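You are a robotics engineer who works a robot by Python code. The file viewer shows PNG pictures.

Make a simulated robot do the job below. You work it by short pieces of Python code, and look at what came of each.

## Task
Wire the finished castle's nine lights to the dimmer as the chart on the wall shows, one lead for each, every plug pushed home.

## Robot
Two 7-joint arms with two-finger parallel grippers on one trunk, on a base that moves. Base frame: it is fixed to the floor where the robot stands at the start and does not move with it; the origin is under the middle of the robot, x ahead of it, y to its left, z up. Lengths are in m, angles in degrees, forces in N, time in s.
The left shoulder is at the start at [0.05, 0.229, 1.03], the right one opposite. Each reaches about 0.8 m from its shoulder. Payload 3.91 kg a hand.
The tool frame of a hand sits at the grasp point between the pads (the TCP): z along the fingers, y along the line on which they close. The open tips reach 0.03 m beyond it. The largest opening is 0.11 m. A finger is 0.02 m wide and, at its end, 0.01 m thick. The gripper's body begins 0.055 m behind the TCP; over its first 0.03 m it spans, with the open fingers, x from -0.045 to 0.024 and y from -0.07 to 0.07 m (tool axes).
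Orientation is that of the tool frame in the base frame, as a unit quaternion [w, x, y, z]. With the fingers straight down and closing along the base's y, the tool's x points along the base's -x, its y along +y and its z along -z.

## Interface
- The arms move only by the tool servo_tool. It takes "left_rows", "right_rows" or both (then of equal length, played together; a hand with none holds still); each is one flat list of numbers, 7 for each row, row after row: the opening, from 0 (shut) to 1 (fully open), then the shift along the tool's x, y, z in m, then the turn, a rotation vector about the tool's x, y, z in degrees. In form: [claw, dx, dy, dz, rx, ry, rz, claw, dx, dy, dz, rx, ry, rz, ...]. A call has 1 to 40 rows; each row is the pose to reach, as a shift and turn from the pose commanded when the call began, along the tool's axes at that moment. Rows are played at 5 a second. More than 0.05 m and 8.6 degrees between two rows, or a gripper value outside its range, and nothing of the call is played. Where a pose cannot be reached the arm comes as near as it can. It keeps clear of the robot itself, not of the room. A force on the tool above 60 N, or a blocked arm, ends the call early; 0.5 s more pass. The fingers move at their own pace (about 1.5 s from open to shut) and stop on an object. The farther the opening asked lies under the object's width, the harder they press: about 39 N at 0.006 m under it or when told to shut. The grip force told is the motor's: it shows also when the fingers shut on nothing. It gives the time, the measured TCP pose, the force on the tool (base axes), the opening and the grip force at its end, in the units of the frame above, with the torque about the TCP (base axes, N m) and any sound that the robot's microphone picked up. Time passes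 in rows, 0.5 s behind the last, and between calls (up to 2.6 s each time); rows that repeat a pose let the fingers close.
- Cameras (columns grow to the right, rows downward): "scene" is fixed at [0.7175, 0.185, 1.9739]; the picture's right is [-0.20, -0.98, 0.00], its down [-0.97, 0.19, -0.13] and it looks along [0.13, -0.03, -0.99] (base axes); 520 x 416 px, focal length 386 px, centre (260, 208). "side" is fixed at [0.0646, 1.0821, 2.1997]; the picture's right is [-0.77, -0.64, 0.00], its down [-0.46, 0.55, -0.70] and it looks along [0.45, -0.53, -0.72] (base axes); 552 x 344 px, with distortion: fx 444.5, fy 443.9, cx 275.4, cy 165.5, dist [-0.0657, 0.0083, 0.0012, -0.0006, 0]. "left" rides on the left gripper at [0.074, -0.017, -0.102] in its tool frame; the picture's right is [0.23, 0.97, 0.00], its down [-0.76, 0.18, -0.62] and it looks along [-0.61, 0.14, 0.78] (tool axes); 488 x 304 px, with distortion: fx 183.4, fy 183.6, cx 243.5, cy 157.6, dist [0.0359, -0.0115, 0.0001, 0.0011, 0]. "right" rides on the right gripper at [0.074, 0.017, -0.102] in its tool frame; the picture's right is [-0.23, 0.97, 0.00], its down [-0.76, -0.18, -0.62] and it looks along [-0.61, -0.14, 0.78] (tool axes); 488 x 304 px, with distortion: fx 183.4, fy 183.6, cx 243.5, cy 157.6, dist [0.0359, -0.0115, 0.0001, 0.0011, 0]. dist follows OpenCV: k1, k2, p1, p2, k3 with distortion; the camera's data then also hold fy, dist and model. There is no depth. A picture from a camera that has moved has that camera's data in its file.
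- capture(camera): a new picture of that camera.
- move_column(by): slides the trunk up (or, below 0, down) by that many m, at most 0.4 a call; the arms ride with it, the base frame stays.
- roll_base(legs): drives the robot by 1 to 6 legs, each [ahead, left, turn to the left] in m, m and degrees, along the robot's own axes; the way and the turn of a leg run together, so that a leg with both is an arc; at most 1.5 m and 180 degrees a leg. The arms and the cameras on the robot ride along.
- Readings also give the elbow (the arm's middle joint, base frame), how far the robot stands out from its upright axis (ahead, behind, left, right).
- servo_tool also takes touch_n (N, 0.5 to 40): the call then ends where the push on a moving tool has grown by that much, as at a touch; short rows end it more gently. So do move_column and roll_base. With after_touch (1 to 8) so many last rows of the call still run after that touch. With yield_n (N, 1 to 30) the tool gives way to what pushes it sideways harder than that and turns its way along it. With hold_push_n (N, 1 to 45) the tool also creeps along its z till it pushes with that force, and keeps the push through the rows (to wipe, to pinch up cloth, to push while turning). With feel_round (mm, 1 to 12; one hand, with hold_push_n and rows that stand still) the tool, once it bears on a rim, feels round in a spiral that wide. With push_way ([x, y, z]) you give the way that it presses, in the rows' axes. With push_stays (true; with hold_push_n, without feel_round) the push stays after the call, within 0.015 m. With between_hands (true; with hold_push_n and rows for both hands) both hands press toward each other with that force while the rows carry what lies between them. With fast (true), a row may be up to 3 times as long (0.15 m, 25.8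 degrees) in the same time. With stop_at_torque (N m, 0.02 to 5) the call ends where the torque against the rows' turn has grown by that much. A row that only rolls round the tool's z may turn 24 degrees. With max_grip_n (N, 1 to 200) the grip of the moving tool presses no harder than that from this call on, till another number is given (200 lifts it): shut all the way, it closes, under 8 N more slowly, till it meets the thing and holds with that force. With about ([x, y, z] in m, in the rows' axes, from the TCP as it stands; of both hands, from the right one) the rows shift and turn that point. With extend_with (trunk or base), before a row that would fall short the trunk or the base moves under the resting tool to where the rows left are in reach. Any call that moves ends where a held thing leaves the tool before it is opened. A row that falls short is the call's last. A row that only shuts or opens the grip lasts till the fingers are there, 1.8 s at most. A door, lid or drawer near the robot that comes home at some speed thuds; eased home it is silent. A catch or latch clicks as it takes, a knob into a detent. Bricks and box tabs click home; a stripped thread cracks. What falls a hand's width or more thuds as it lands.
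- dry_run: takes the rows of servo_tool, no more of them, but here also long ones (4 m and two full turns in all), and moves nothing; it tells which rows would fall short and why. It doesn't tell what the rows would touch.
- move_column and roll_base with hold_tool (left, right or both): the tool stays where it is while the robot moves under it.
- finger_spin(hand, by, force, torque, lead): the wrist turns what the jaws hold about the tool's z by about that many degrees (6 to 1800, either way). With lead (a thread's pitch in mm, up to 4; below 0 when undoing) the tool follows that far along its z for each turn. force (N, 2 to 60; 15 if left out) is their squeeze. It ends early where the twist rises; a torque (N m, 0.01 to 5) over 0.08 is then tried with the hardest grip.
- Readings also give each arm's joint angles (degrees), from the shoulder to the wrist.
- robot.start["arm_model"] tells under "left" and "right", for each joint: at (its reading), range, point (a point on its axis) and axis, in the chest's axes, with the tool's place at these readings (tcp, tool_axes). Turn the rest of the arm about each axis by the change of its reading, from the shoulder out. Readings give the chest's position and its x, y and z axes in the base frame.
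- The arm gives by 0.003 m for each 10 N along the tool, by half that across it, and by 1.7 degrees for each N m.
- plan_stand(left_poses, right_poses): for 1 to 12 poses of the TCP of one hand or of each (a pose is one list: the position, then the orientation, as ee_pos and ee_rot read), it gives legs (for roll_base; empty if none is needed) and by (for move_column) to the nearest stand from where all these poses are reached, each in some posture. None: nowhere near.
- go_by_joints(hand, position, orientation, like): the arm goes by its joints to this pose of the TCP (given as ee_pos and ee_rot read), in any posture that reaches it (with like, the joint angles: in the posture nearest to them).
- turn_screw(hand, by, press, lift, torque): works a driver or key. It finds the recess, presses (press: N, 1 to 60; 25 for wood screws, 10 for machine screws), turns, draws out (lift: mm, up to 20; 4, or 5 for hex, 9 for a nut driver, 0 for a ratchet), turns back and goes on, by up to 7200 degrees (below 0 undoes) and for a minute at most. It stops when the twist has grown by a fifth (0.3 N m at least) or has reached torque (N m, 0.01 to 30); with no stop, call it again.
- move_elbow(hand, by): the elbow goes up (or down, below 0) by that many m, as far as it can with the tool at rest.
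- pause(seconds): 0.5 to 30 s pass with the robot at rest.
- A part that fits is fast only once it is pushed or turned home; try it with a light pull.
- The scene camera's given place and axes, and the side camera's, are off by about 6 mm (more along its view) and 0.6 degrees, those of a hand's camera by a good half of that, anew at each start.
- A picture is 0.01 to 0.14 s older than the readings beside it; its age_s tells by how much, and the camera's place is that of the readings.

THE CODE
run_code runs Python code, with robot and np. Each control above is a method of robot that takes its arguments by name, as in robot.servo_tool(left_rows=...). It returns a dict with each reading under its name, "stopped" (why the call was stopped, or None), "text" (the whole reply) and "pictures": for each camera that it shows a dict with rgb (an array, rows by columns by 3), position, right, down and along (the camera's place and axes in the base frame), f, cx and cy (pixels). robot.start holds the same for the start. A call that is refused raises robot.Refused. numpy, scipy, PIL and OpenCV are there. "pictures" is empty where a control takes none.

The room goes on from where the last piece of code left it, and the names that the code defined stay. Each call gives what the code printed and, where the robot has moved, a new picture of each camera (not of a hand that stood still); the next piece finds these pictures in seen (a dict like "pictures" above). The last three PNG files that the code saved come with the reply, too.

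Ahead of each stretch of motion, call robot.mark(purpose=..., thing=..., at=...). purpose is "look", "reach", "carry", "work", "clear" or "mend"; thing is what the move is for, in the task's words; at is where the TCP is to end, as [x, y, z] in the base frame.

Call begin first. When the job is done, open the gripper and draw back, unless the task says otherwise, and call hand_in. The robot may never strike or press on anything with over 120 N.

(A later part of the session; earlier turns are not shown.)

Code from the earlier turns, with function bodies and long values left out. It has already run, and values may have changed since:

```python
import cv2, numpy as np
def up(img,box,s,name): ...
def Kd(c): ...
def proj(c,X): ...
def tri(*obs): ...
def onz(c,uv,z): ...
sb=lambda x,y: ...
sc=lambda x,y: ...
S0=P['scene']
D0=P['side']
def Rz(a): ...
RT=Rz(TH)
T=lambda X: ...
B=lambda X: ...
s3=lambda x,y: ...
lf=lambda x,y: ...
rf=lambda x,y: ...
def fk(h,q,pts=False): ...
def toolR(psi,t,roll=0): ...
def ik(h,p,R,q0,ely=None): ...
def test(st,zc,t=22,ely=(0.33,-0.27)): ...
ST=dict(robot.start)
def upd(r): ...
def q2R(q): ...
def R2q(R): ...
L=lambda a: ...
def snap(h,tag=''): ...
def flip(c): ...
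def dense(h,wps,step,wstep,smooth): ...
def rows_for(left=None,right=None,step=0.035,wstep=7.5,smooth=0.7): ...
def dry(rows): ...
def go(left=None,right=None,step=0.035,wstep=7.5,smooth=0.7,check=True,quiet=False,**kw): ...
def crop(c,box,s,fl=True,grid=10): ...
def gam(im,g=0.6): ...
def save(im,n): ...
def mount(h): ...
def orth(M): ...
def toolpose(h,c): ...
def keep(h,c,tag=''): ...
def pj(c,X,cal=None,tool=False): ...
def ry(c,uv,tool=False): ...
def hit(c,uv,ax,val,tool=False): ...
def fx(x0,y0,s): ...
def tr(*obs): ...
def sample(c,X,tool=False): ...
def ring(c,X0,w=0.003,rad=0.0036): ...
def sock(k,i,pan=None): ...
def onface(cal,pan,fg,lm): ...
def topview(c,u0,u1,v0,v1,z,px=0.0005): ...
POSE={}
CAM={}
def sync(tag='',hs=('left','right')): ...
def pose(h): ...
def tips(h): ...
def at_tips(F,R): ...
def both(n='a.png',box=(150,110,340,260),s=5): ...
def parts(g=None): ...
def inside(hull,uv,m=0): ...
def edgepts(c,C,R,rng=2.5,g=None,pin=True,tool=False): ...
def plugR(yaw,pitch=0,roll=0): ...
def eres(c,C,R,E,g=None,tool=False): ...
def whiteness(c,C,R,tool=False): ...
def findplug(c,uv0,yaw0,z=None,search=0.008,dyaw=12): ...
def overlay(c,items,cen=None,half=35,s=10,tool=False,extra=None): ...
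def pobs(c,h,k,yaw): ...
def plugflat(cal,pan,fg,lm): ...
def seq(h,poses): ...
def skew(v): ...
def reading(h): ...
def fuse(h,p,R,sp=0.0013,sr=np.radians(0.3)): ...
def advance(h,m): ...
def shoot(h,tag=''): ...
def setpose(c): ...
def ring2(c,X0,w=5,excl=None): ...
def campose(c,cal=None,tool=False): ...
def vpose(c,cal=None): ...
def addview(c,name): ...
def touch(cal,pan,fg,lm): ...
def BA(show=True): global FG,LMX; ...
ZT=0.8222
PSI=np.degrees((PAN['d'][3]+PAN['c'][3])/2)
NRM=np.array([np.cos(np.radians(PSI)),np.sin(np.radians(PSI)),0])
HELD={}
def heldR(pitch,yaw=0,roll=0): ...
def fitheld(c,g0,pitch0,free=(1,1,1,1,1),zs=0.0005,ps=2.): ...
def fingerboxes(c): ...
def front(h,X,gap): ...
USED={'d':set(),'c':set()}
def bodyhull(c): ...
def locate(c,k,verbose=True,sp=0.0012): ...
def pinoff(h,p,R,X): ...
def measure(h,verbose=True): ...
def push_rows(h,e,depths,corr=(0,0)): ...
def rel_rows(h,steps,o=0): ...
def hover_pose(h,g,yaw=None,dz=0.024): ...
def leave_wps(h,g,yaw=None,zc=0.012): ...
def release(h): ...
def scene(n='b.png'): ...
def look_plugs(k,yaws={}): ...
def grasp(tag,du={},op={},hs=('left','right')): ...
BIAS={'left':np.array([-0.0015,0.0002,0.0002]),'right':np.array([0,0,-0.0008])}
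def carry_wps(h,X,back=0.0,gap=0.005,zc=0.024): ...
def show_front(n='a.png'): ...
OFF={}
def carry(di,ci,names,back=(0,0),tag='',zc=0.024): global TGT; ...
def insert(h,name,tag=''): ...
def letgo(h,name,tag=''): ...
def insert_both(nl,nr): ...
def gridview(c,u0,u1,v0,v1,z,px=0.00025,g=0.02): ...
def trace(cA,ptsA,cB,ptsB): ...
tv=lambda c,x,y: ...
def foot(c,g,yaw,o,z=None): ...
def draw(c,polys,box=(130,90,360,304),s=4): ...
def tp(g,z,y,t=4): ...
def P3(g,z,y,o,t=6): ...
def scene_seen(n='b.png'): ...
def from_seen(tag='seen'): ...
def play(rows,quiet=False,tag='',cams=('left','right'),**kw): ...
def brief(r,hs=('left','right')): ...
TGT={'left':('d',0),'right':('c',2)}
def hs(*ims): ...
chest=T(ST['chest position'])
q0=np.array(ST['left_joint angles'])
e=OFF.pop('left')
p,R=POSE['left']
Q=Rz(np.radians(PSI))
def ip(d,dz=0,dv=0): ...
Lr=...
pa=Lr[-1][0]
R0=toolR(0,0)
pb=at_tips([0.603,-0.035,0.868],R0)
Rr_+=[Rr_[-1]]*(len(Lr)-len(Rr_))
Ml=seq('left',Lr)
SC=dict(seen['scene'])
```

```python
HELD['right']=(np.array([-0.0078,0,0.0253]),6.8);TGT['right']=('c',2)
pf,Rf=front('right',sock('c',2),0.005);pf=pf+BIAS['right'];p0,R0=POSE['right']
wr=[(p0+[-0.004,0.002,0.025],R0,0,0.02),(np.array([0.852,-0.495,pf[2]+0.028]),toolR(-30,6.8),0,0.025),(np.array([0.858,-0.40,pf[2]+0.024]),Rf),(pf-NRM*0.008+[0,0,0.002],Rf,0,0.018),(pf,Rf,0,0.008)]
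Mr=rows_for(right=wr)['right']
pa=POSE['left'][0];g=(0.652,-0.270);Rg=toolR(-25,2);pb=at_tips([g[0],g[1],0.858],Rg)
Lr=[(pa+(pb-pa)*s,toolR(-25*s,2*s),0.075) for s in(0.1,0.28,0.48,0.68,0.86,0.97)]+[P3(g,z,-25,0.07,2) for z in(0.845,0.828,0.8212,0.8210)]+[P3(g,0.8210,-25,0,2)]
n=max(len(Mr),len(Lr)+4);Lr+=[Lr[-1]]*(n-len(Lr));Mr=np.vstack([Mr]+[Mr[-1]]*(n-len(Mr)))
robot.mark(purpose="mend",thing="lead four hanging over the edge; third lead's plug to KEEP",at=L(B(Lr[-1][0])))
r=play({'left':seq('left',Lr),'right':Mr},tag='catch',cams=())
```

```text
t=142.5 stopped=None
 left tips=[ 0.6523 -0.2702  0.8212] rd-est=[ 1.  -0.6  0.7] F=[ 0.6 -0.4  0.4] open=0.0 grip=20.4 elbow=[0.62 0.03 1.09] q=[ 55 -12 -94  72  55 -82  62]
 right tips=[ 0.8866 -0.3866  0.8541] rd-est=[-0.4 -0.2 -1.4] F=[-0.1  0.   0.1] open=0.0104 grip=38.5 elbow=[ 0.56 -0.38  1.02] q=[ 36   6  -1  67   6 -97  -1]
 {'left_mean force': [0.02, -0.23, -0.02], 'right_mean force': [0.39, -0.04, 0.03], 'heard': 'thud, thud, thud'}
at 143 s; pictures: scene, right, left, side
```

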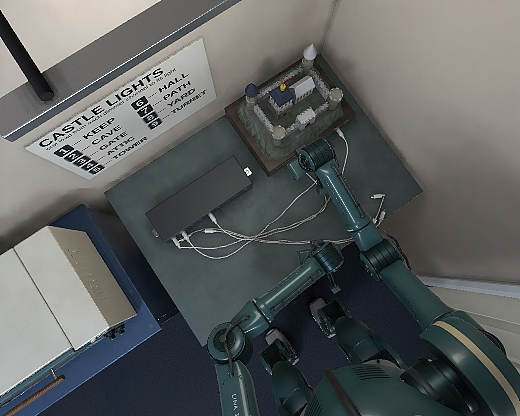

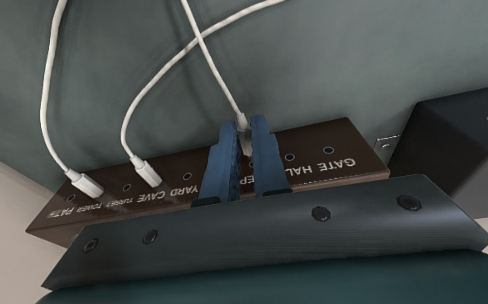

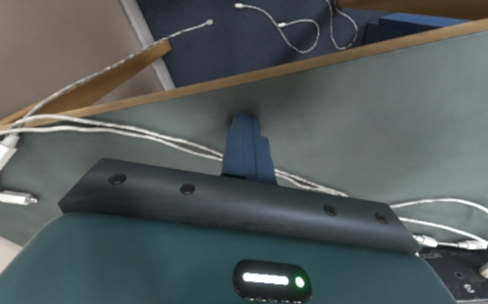

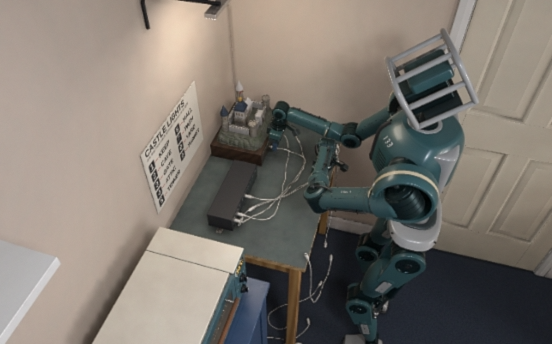

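```python
from_seen()
SC=dict(seen['scene']);SC['h']='scene';save(topview(SC,0.45,0.95,-0.68,0.17,ZT+0.004),'b.png')
up(seen['side']['rgb'],(200,110,400,344),5,'c.png')
save(crop(CAM['left'],(0,30,488,304),4),'a.png')
print(fitheld(CAM['right'],*HELD['right'],zs=0.0002));OFF['right']=measure('right')
```

```text
(array([ -0.0079,  -0.0001,   0.0253,   7.113 ,  -1.4741, -20.9765,  -0.4399]), 27, 0.15227474376988903)
right sockets [(1, 0.94), (2, 0.93), (5, 0.96), (7, 0.93), (9, 0.81)] res [-0.  -0.   0.   0.1  0.  -0.  -0.1  0.   0.  -0.1] dp [ 0.   0.5 -0.2] dr [ 0.09  0.   -0.08] sd [0.2 0.1 0.2]
 pin-socket mm [-5.   0.4 -1.3]
at 143 s; pictures: b.png, c.png, a.png
```

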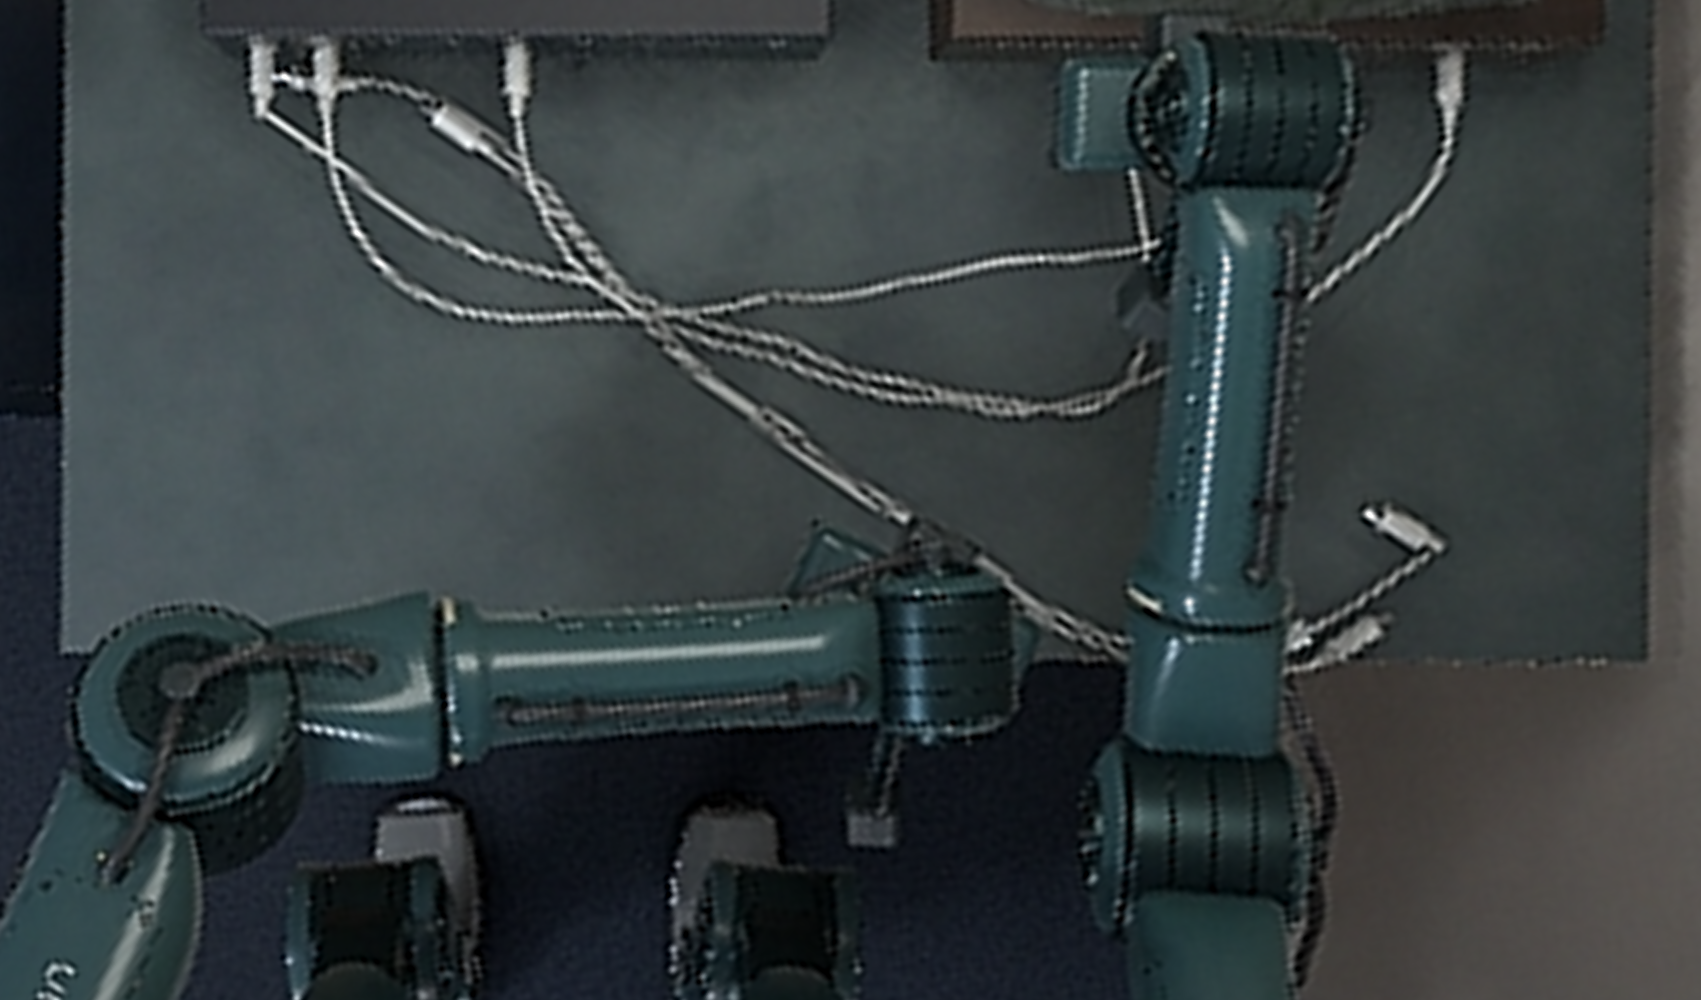

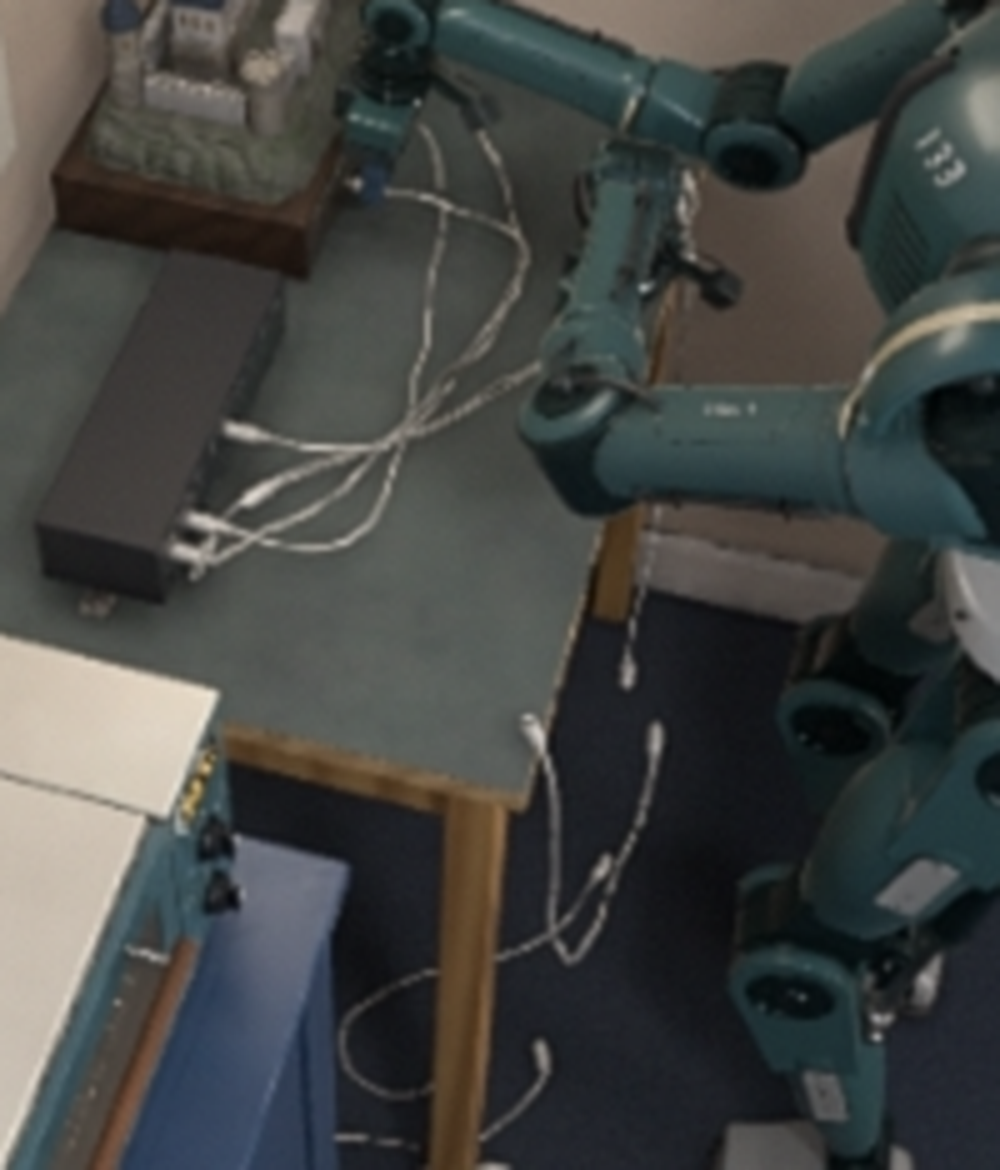

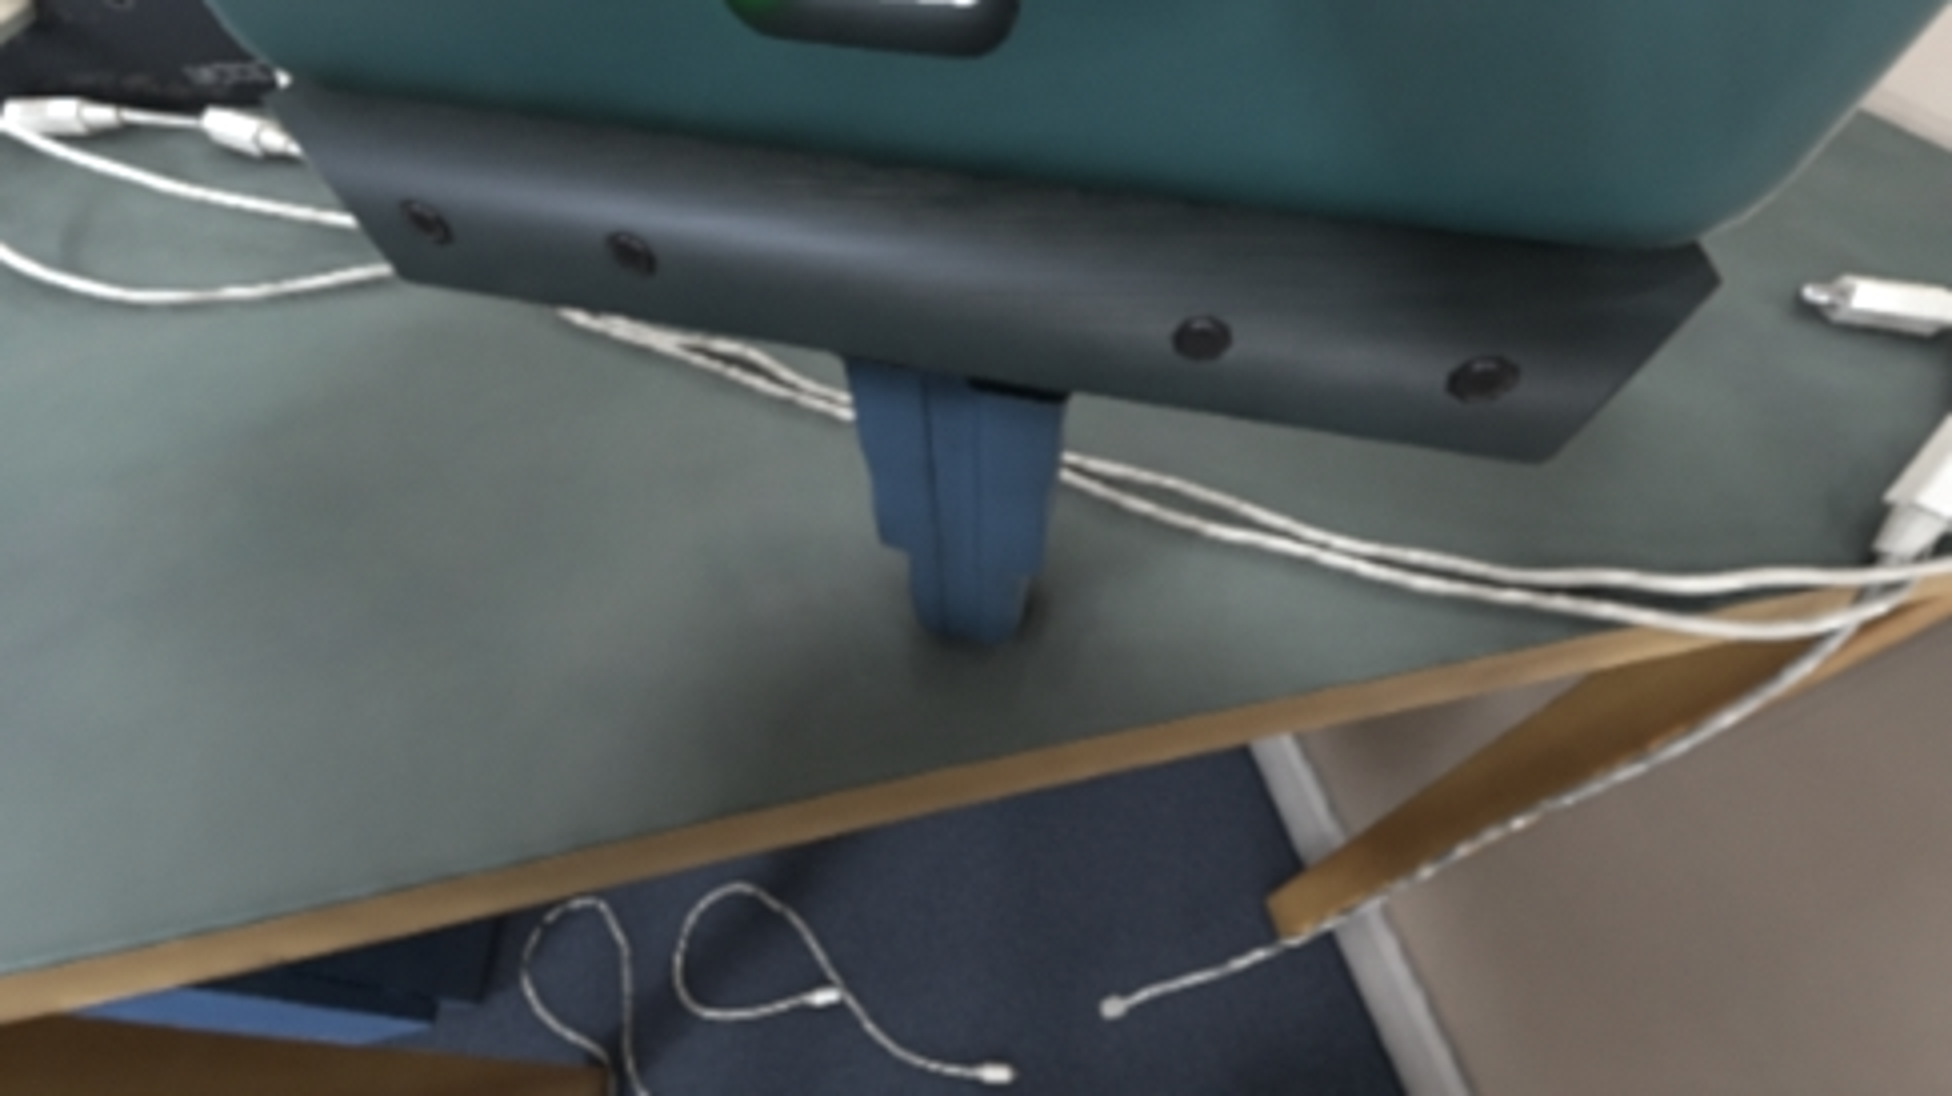

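```python
print('V lead far plug',tr((D0,(200+648/5-.5,110+738/5-.5)),(S0,pj(S0,[0.95-688*.0005,0.17-652*.0005,ZT+0.004])[0])))
def ins_poses(h,e,open_to=0.0165,dv=0):
    p,R=POSE[h];Q=Rz(np.radians(PSI))
    ip=lambda d,dz=0,dv=0:p+Q@np.array([d-e[0],dv-e[1],0.0003-e[2]+dz])
    return [(ip(d),R,0) for d in[-0.0025,0,0.0025,0.0055,0.0085,0.0115,0.014,0.0155,0.0155,0.012,0.0095]]+[(ip(0.0095),R,open_to),(ip(0.0095),R,open_to),(ip(0.008,0.011,dv),R,open_to),(ip(0.002,0.026,dv),R,open_to)]
Rr_=ins_poses('right',OFF.pop('right'),0.018)
pa=Rr_[-1][0];Rg=toolR(-50,7);pb=at_tips([0.665,-0.50,0.875],Rg)
for s in(0.07,0.2,0.36,0.52,0.68,0.83,0.94,1):Rr_.append((pa+(pb-pa)*s,toolR(-50*s,7),0.018+0.02*s))
Lr=[P3((0.654,-0.266),0.835,-19,0.03,2),P3((0.666,-0.252),0.846,-11,0.055,2),P3((0.685,-0.234),0.848,-3,0.075,2),P3((0.704,-0.218),0.848,5,0.085,2),P3((0.716,-0.208),0.843,13,0.085,2),P3((0.72,-0.205),0.832,20,0.085,2),P3((0.72,-0.205),0.8225,25,0.085,2),P3((0.72,-0.205),0.8210,25,0.085,2),P3((0.72,-0.205),0.8210,25,0.0,2)]
Lr+=[Lr[-1]]*(len(Rr_)-len(Lr))
robot.mark(purpose="mend",thing="leads five and six; third lead's plug into KEEP",at=L(B(Lr[-1][0])))
r=play({'left':seq('left',Lr),'right':seq('right',Rr_)},tag='tether',cams=())
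```

```text
V lead far plug (array([ 0.5638, -0.167 ,  0.4524]), [0.0006, 0.0006])
t=148.1 stopped=stopped in row 11 (left hand): the force on the tool passed its limit at 88 N (the readings are from after the stop); the commanded pose is now the measured one
 left tips=[ 0.7197 -0.205   0.821 ] rd-est=[-1.8  0.  -0.2] F=[-1.  -1.1  1.4] open=0.0021 grip=39.1 elbow=[0.62 0.08 1.08] q=[ 53  -3 -84  71  50 -86 100]
 right tips=[ 0.9027 -0.3872  0.8555] rd-est=[-0.7 -0.4 -0.5] F=[-3.1  0.7  1.9] open=0.0104 grip=38.8 elbow=[ 0.58 -0.37  1.04] q=[ 40   6  -1  60   6 -95  -1]
 {'heard': 'snap, thud, thud, thud', 'stops so far': '1, the hardest at 88 N'}
at 149 s; hardest force stop 88 N; pictures: scene, right, left, side
```

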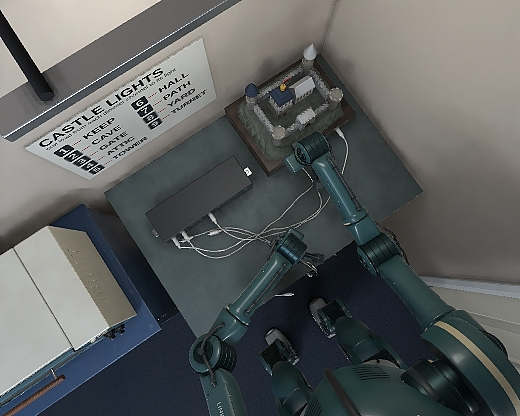

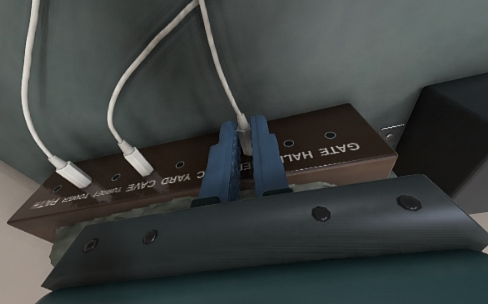

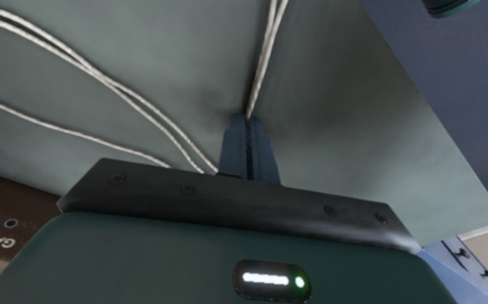

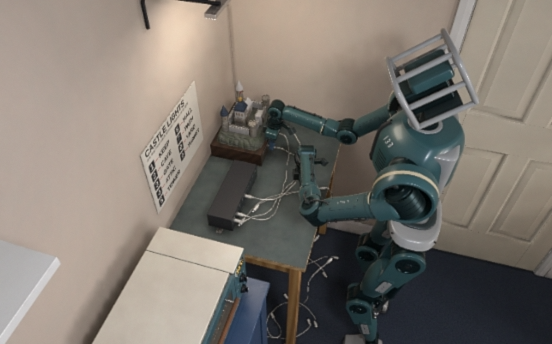

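```python
USED['c'].add(2);from_seen()
SC=dict(seen['scene']);SC['h']='scene';save(topview(SC,0.45,0.95,-0.68,0.17,ZT+0.004),'b.png')
up(seen['side']['rgb'],(220,150,400,344),6,'c.png')
save(crop(CAM['left'],(0,60,488,304),3),'a.png')
print(r['text'])
```

```text
clock: 148.1
left_ee_pos: [0.7392, 0.0988, 0.8507]
left_ee_rot: [0.019, -0.412, 0.911, 0.008]
left_ft_force: [-0.5, -1.4, 1.4]
left_torque: [0.0, 0.03, 0.01]
left_opening: 0.0021
left_finger_force: 39.1
left_joint angles: [52.8, -3.4, -83.6, 71.3, 50.0, -86.0, 99.6]
left_elbow: [0.5355, 0.3159, 1.0769]
right_ee_pos: [0.9785, 0.0046, 0.8848]
right_ee_rot: [0.047, -0.201, 0.978, 0.011]
right_ft_force: [-3.1, -0.6, 1.9]
right_torque: [-0.02, 0.04, 0.03]
right_opening: 0.0104
right_finger_force: 38.8
right_joint angles: [40.5, 5.6, -1.3, 60.1, 5.5, -95.1, -1.4]
right_elbow: [0.6852, -0.1098, 1.0398]
left joints allow a turn about the tool's z of: [280.0, -90.0]
right joints allow a turn about the tool's z of: [200.0, -190.0]
trunk travel left (down, up): [-0.479, 0.024]
robot x, y, heading: [0.3368, 0.0235, 23.1]
stands out: [0.621, 0.295, 0.295, 0.326]
chest position: [0.3357, 0.0216, 1.2594]
chest axes: [[0.9181, 0.3964, 0.0006], [-0.3964, 0.9181, -0.0001], [-0.0006, -0.0001, 1.0]]
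heard: snap, thud, thud, thud
stops so far: 1, the hardest at 88 N
stopped in row 11 (left hand): the force on the tool passed its limit at 88 N (the readings are from after the stop); the commanded pose is now the measured one
at 149 s; pictures: b.png, c.png, a.png
```

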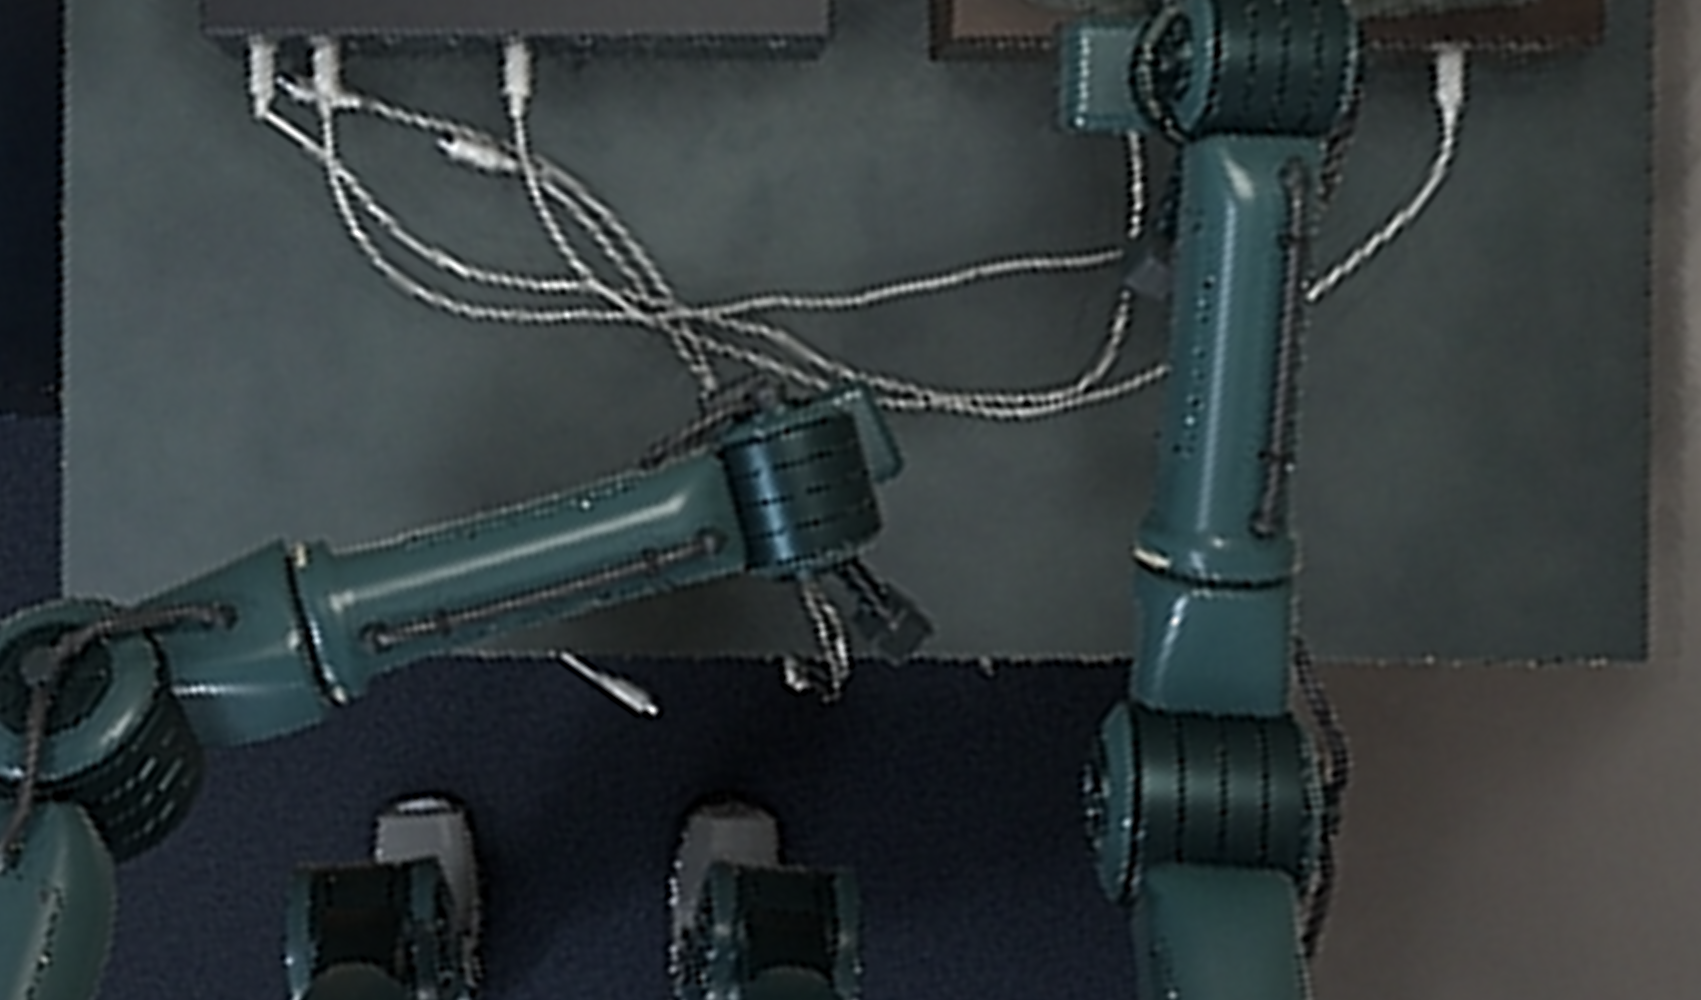

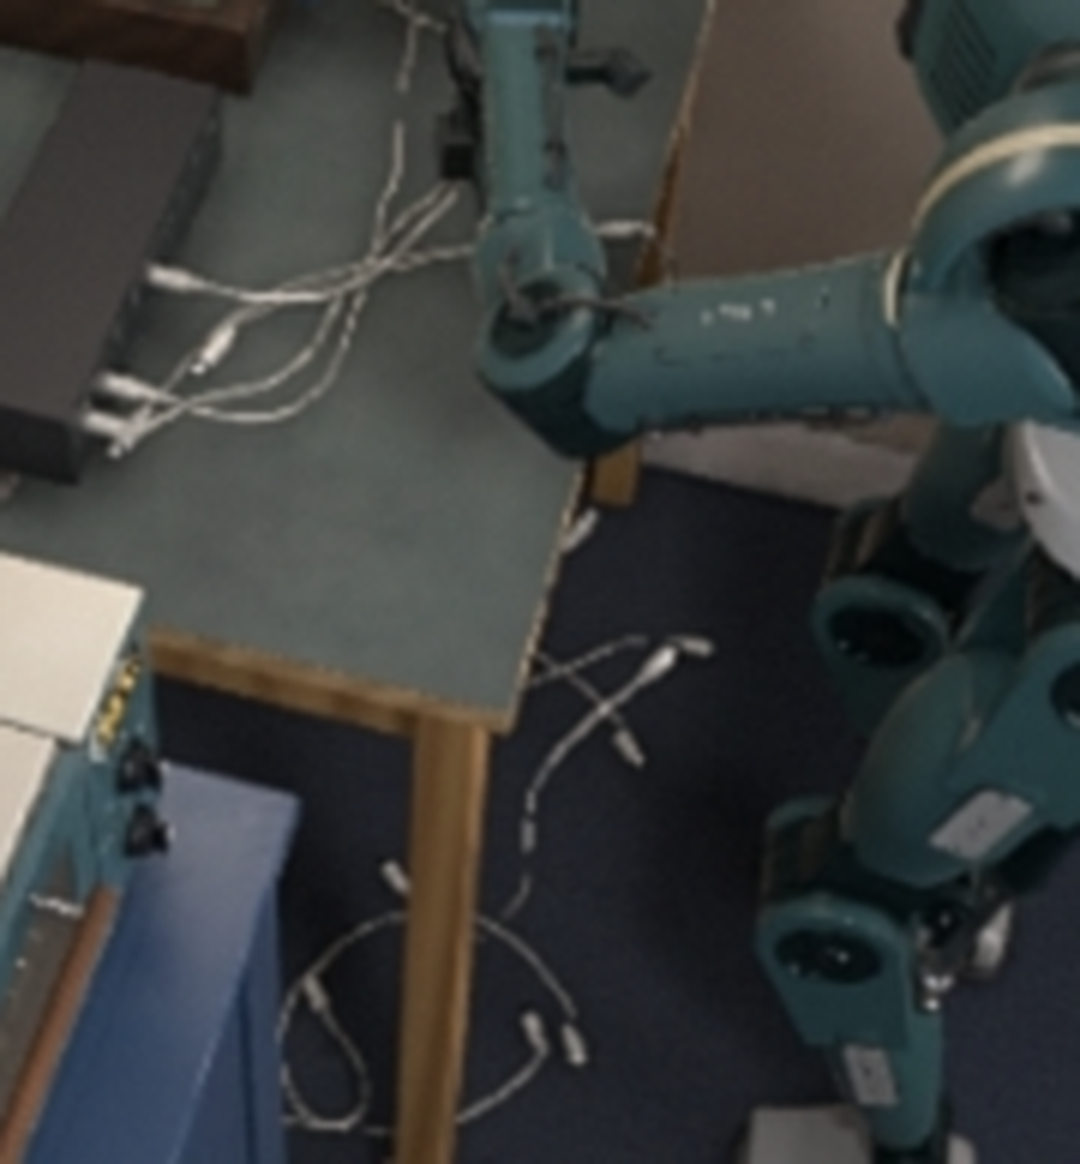

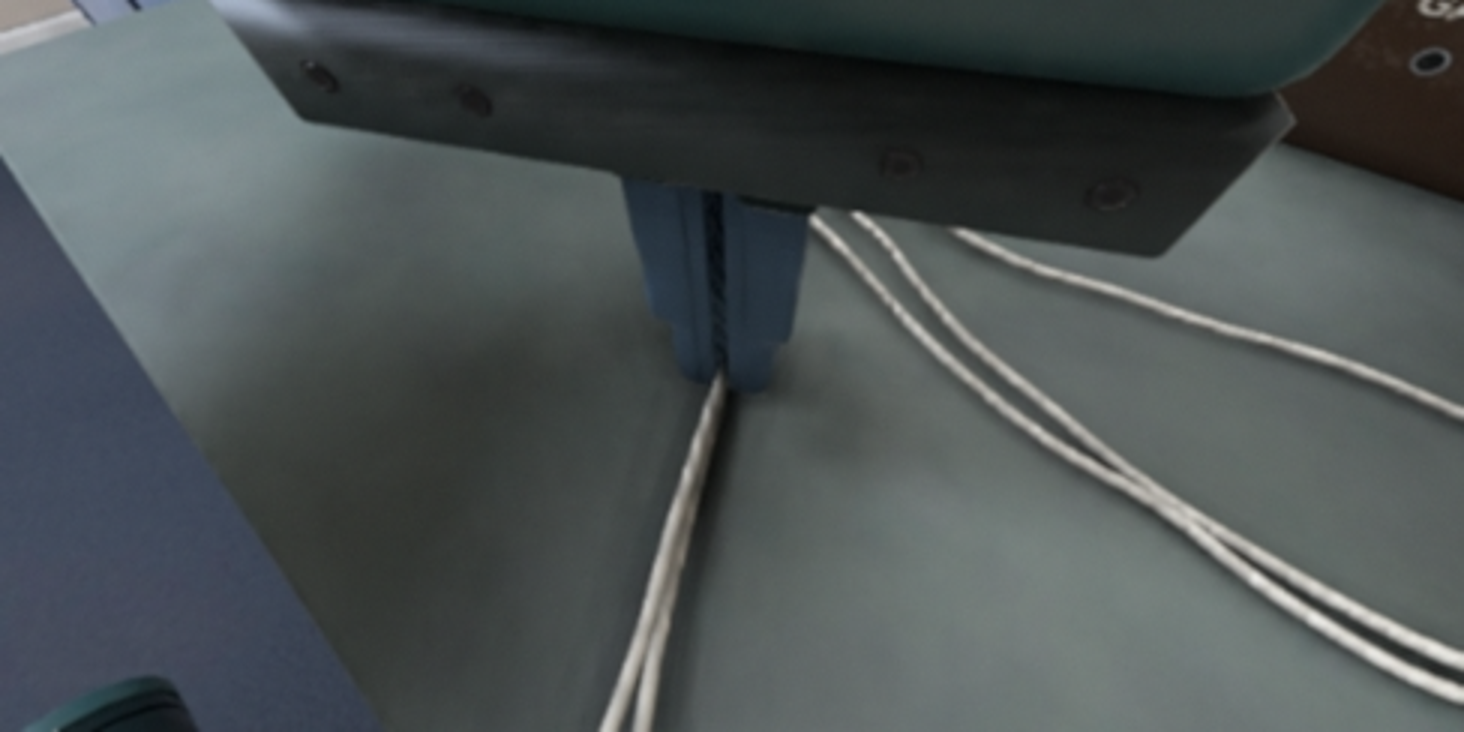

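```python
def pose7(p,R): return L(B(p))+R2q(RT@R)
for h,g,psi,t in[('left',(0.62,-0.05),0,7),('left',(0.62,-0.05),90,7),('left',(0.75,-0.05),0,7),('right',(0.60,-0.35),0,7),('right',(0.60,-0.35),-90,7),('left',(0.45,0.25),0,7)]:
    R=toolR(psi,t);p=at_tips([g[0],g[1],0.0],R)
    try:
        rr=robot.plan_stand(**{h+'_poses':[pose7(p,R)]});print(h,g,psi,rr['text'])
    except robot.Refused as ex:print('refused',ex)
for cam in['scene','side']:
    c=robot.capture(camera=cam)['pictures'][cam]
    if cam=='scene':SC=dict(c);SC['h']='scene';save(topview(SC,0.45,0.95,-0.68,0.17,ZT+0.004),'b.png')
    else:DS=D0|{'rgb':c['rgb']};up(c['rgb'],(220,150,400,344),6,'c.png')
```

```text
left (0.62, -0.05) 0 legs: None
by: None
left (0.62, -0.05) 90 legs: None
by: None
left (0.75, -0.05) 0 legs: None
by: None
right (0.6, -0.35) 0 legs: None
by: None
right (0.6, -0.35) -90 legs: None
by: None
left (0.45, 0.25) 0 legs: None
by: None
at 159 s; pictures: scene, side, b.png, c.png
```

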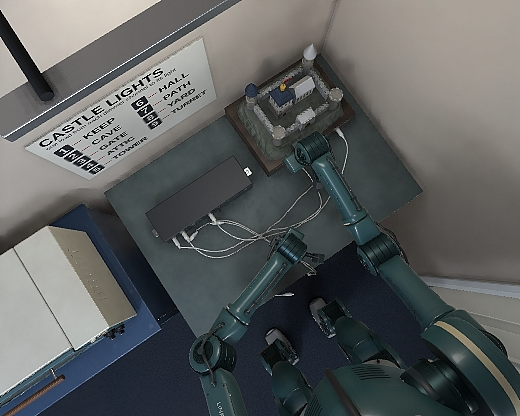

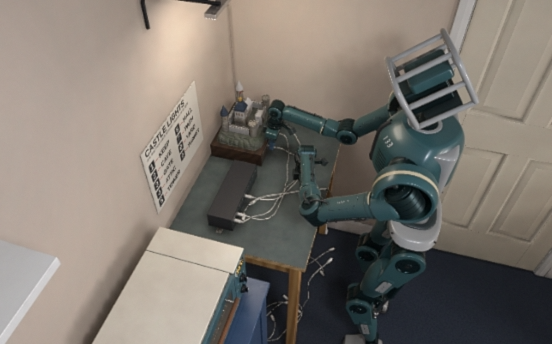

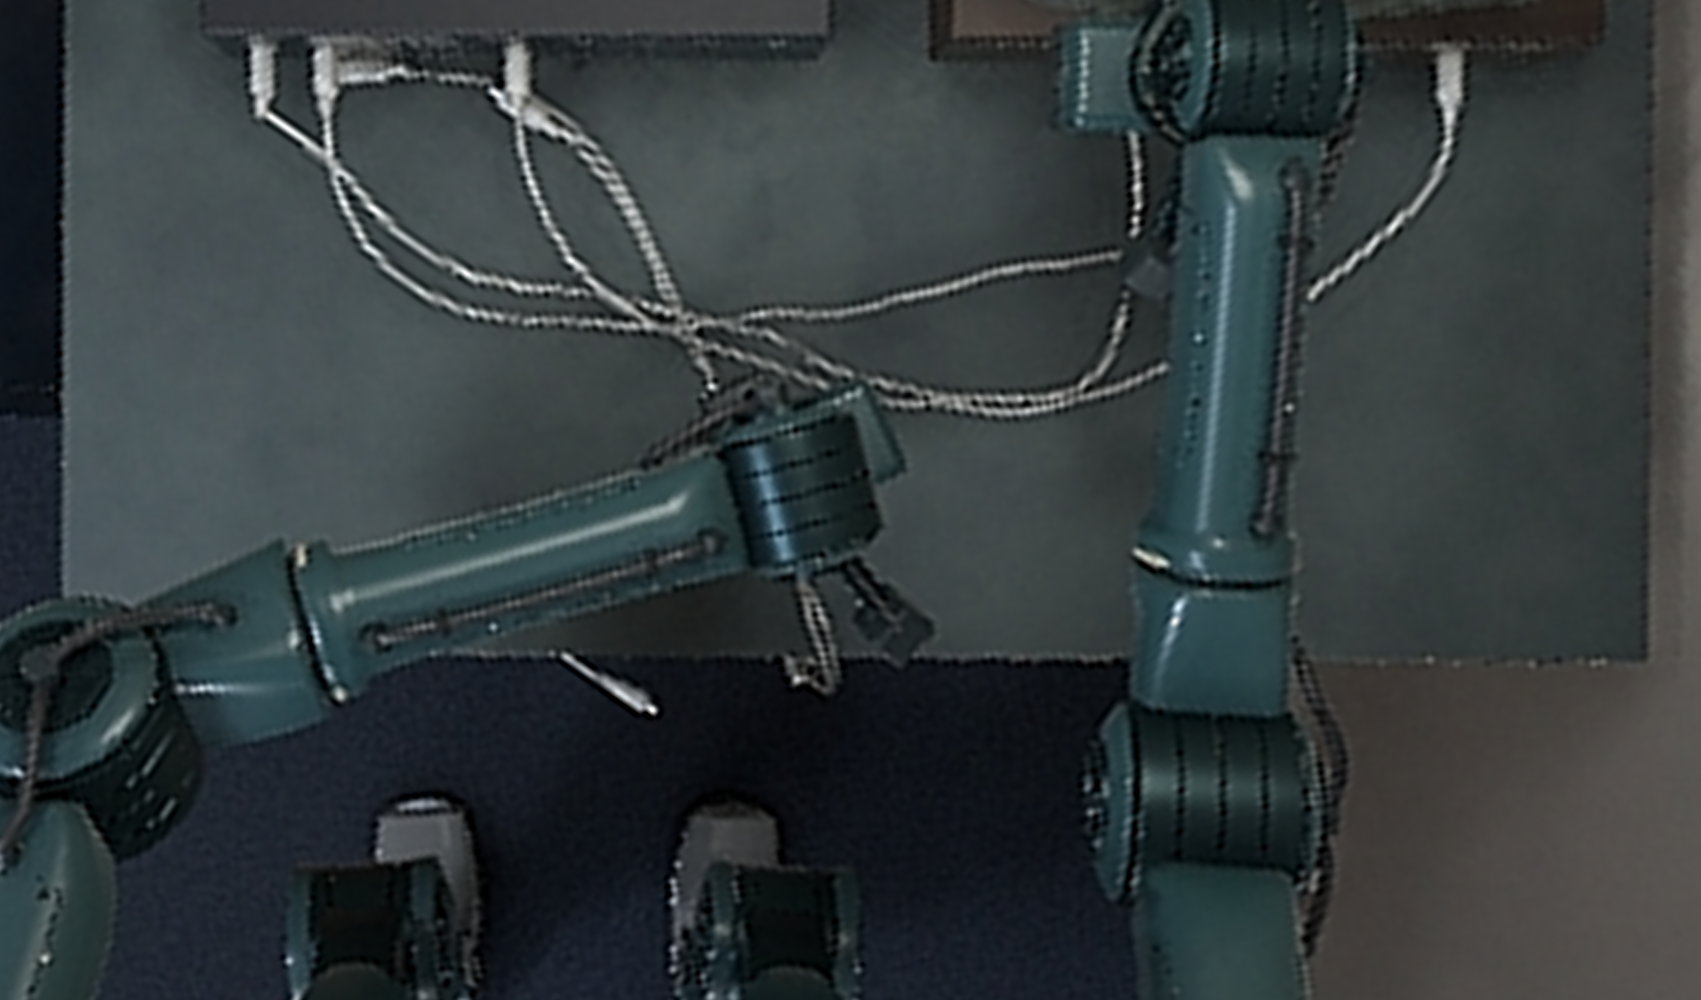

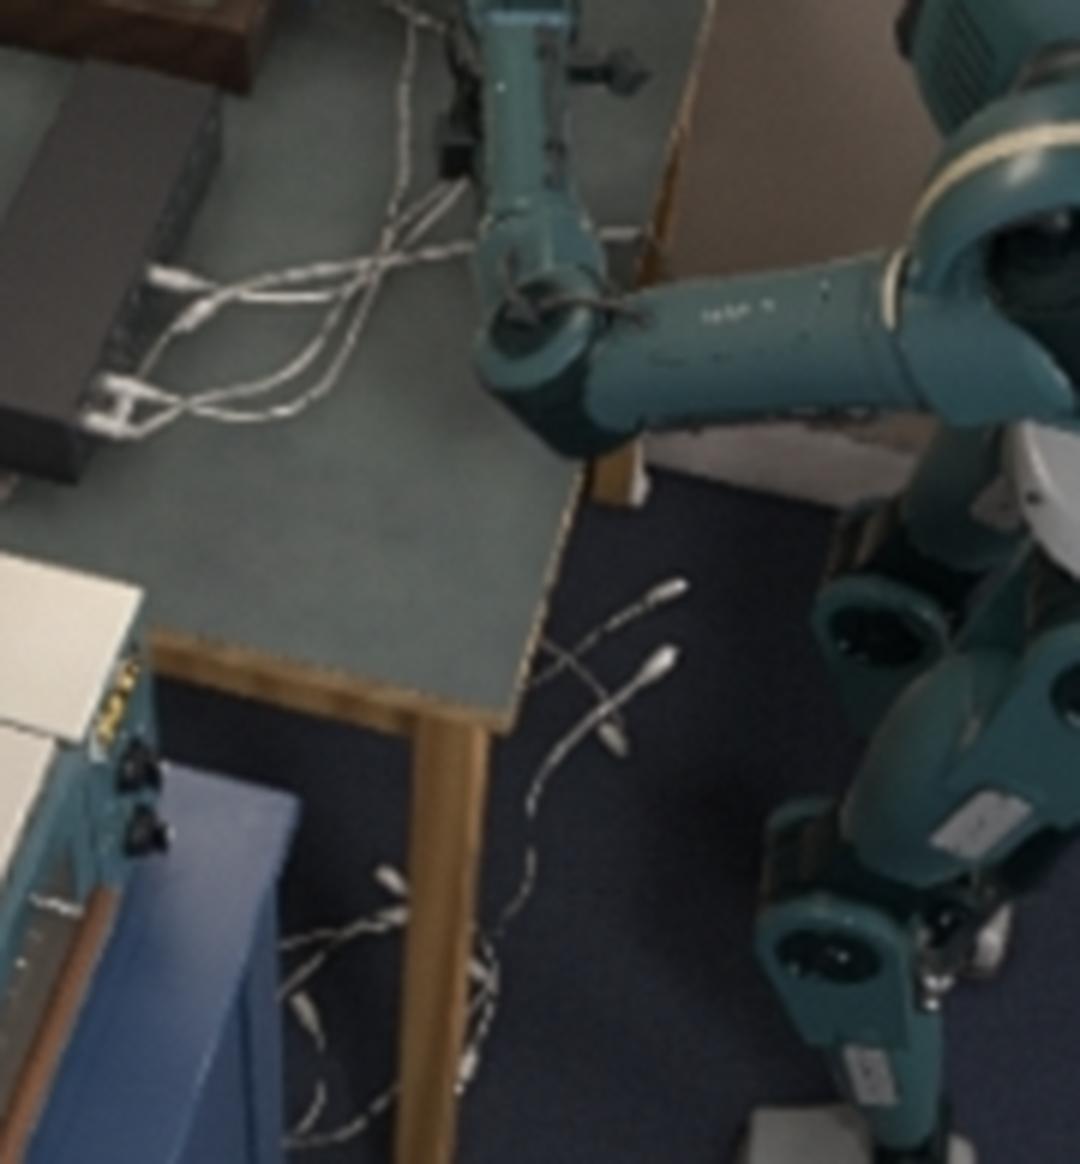

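```python
R=toolR(0,0)
for z in(0.3,0.15,0.08,0.04):
    rr=robot.plan_stand(left_poses=[pose7(at_tips([0.40,0.26,z],R),R)]);print(z,rr['text'].replace('\n',' '))
for g,psi in[((0.40,0.27,0.0),0),((0.45,0.25,0.0),-60)]:
    R=toolR(psi,0);print(g,psi,dry({'left':seq('left',[(at_tips(g,R),R,0)])}))
```

```text
0.3 legs: [] by: -0.3
0.15 legs: [] by: -0.4
0.08 legs: [] by: -0.4
0.04 legs: None by: None
(0.4, 0.27, 0.0) 0 left hand would fall short: row 1 (row 1: the arm is stretched; short by 0.593 m and 15.0 degrees; no clear posture reaches the last pose from here; with extend_with the robot looks for a place from which the rows are in reach)
(0.45, 0.25, 0.0) -60 left hand would fall short: row 1 (row 1: the arm is stretched; short by 0.595 m and 52.0 degrees; no clear posture reaches the last pose from here; with extend_with the robot looks for a place from which the rows are in reach)
at 165 s; pictures: scene, side
```

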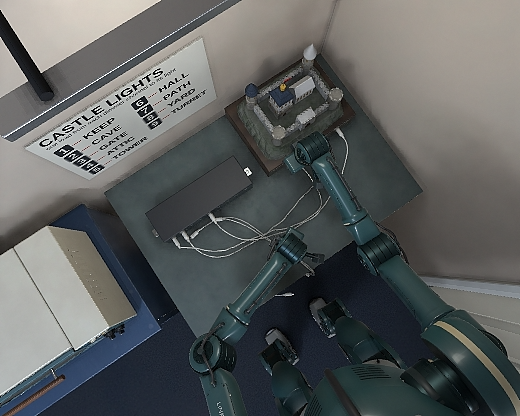

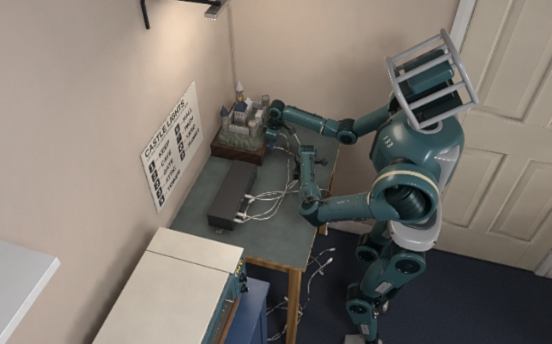

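```python
DS2=D0|{'rgb':seen['side']['rgb']}
save(gam(hs(gridview(DS,0.3,1.15,-0.68,0.35,0.004,px=0.0012,g=0.1),gridview(DS2,0.3,1.15,-0.68,0.35,0.004,px=0.0012,g=0.1)),0.7),'a.png')
up(seen['side']['rgb'],(220,150,400,344),6,'c.png')
```

```text
at 165 s; pictures: a.png, c.png
```

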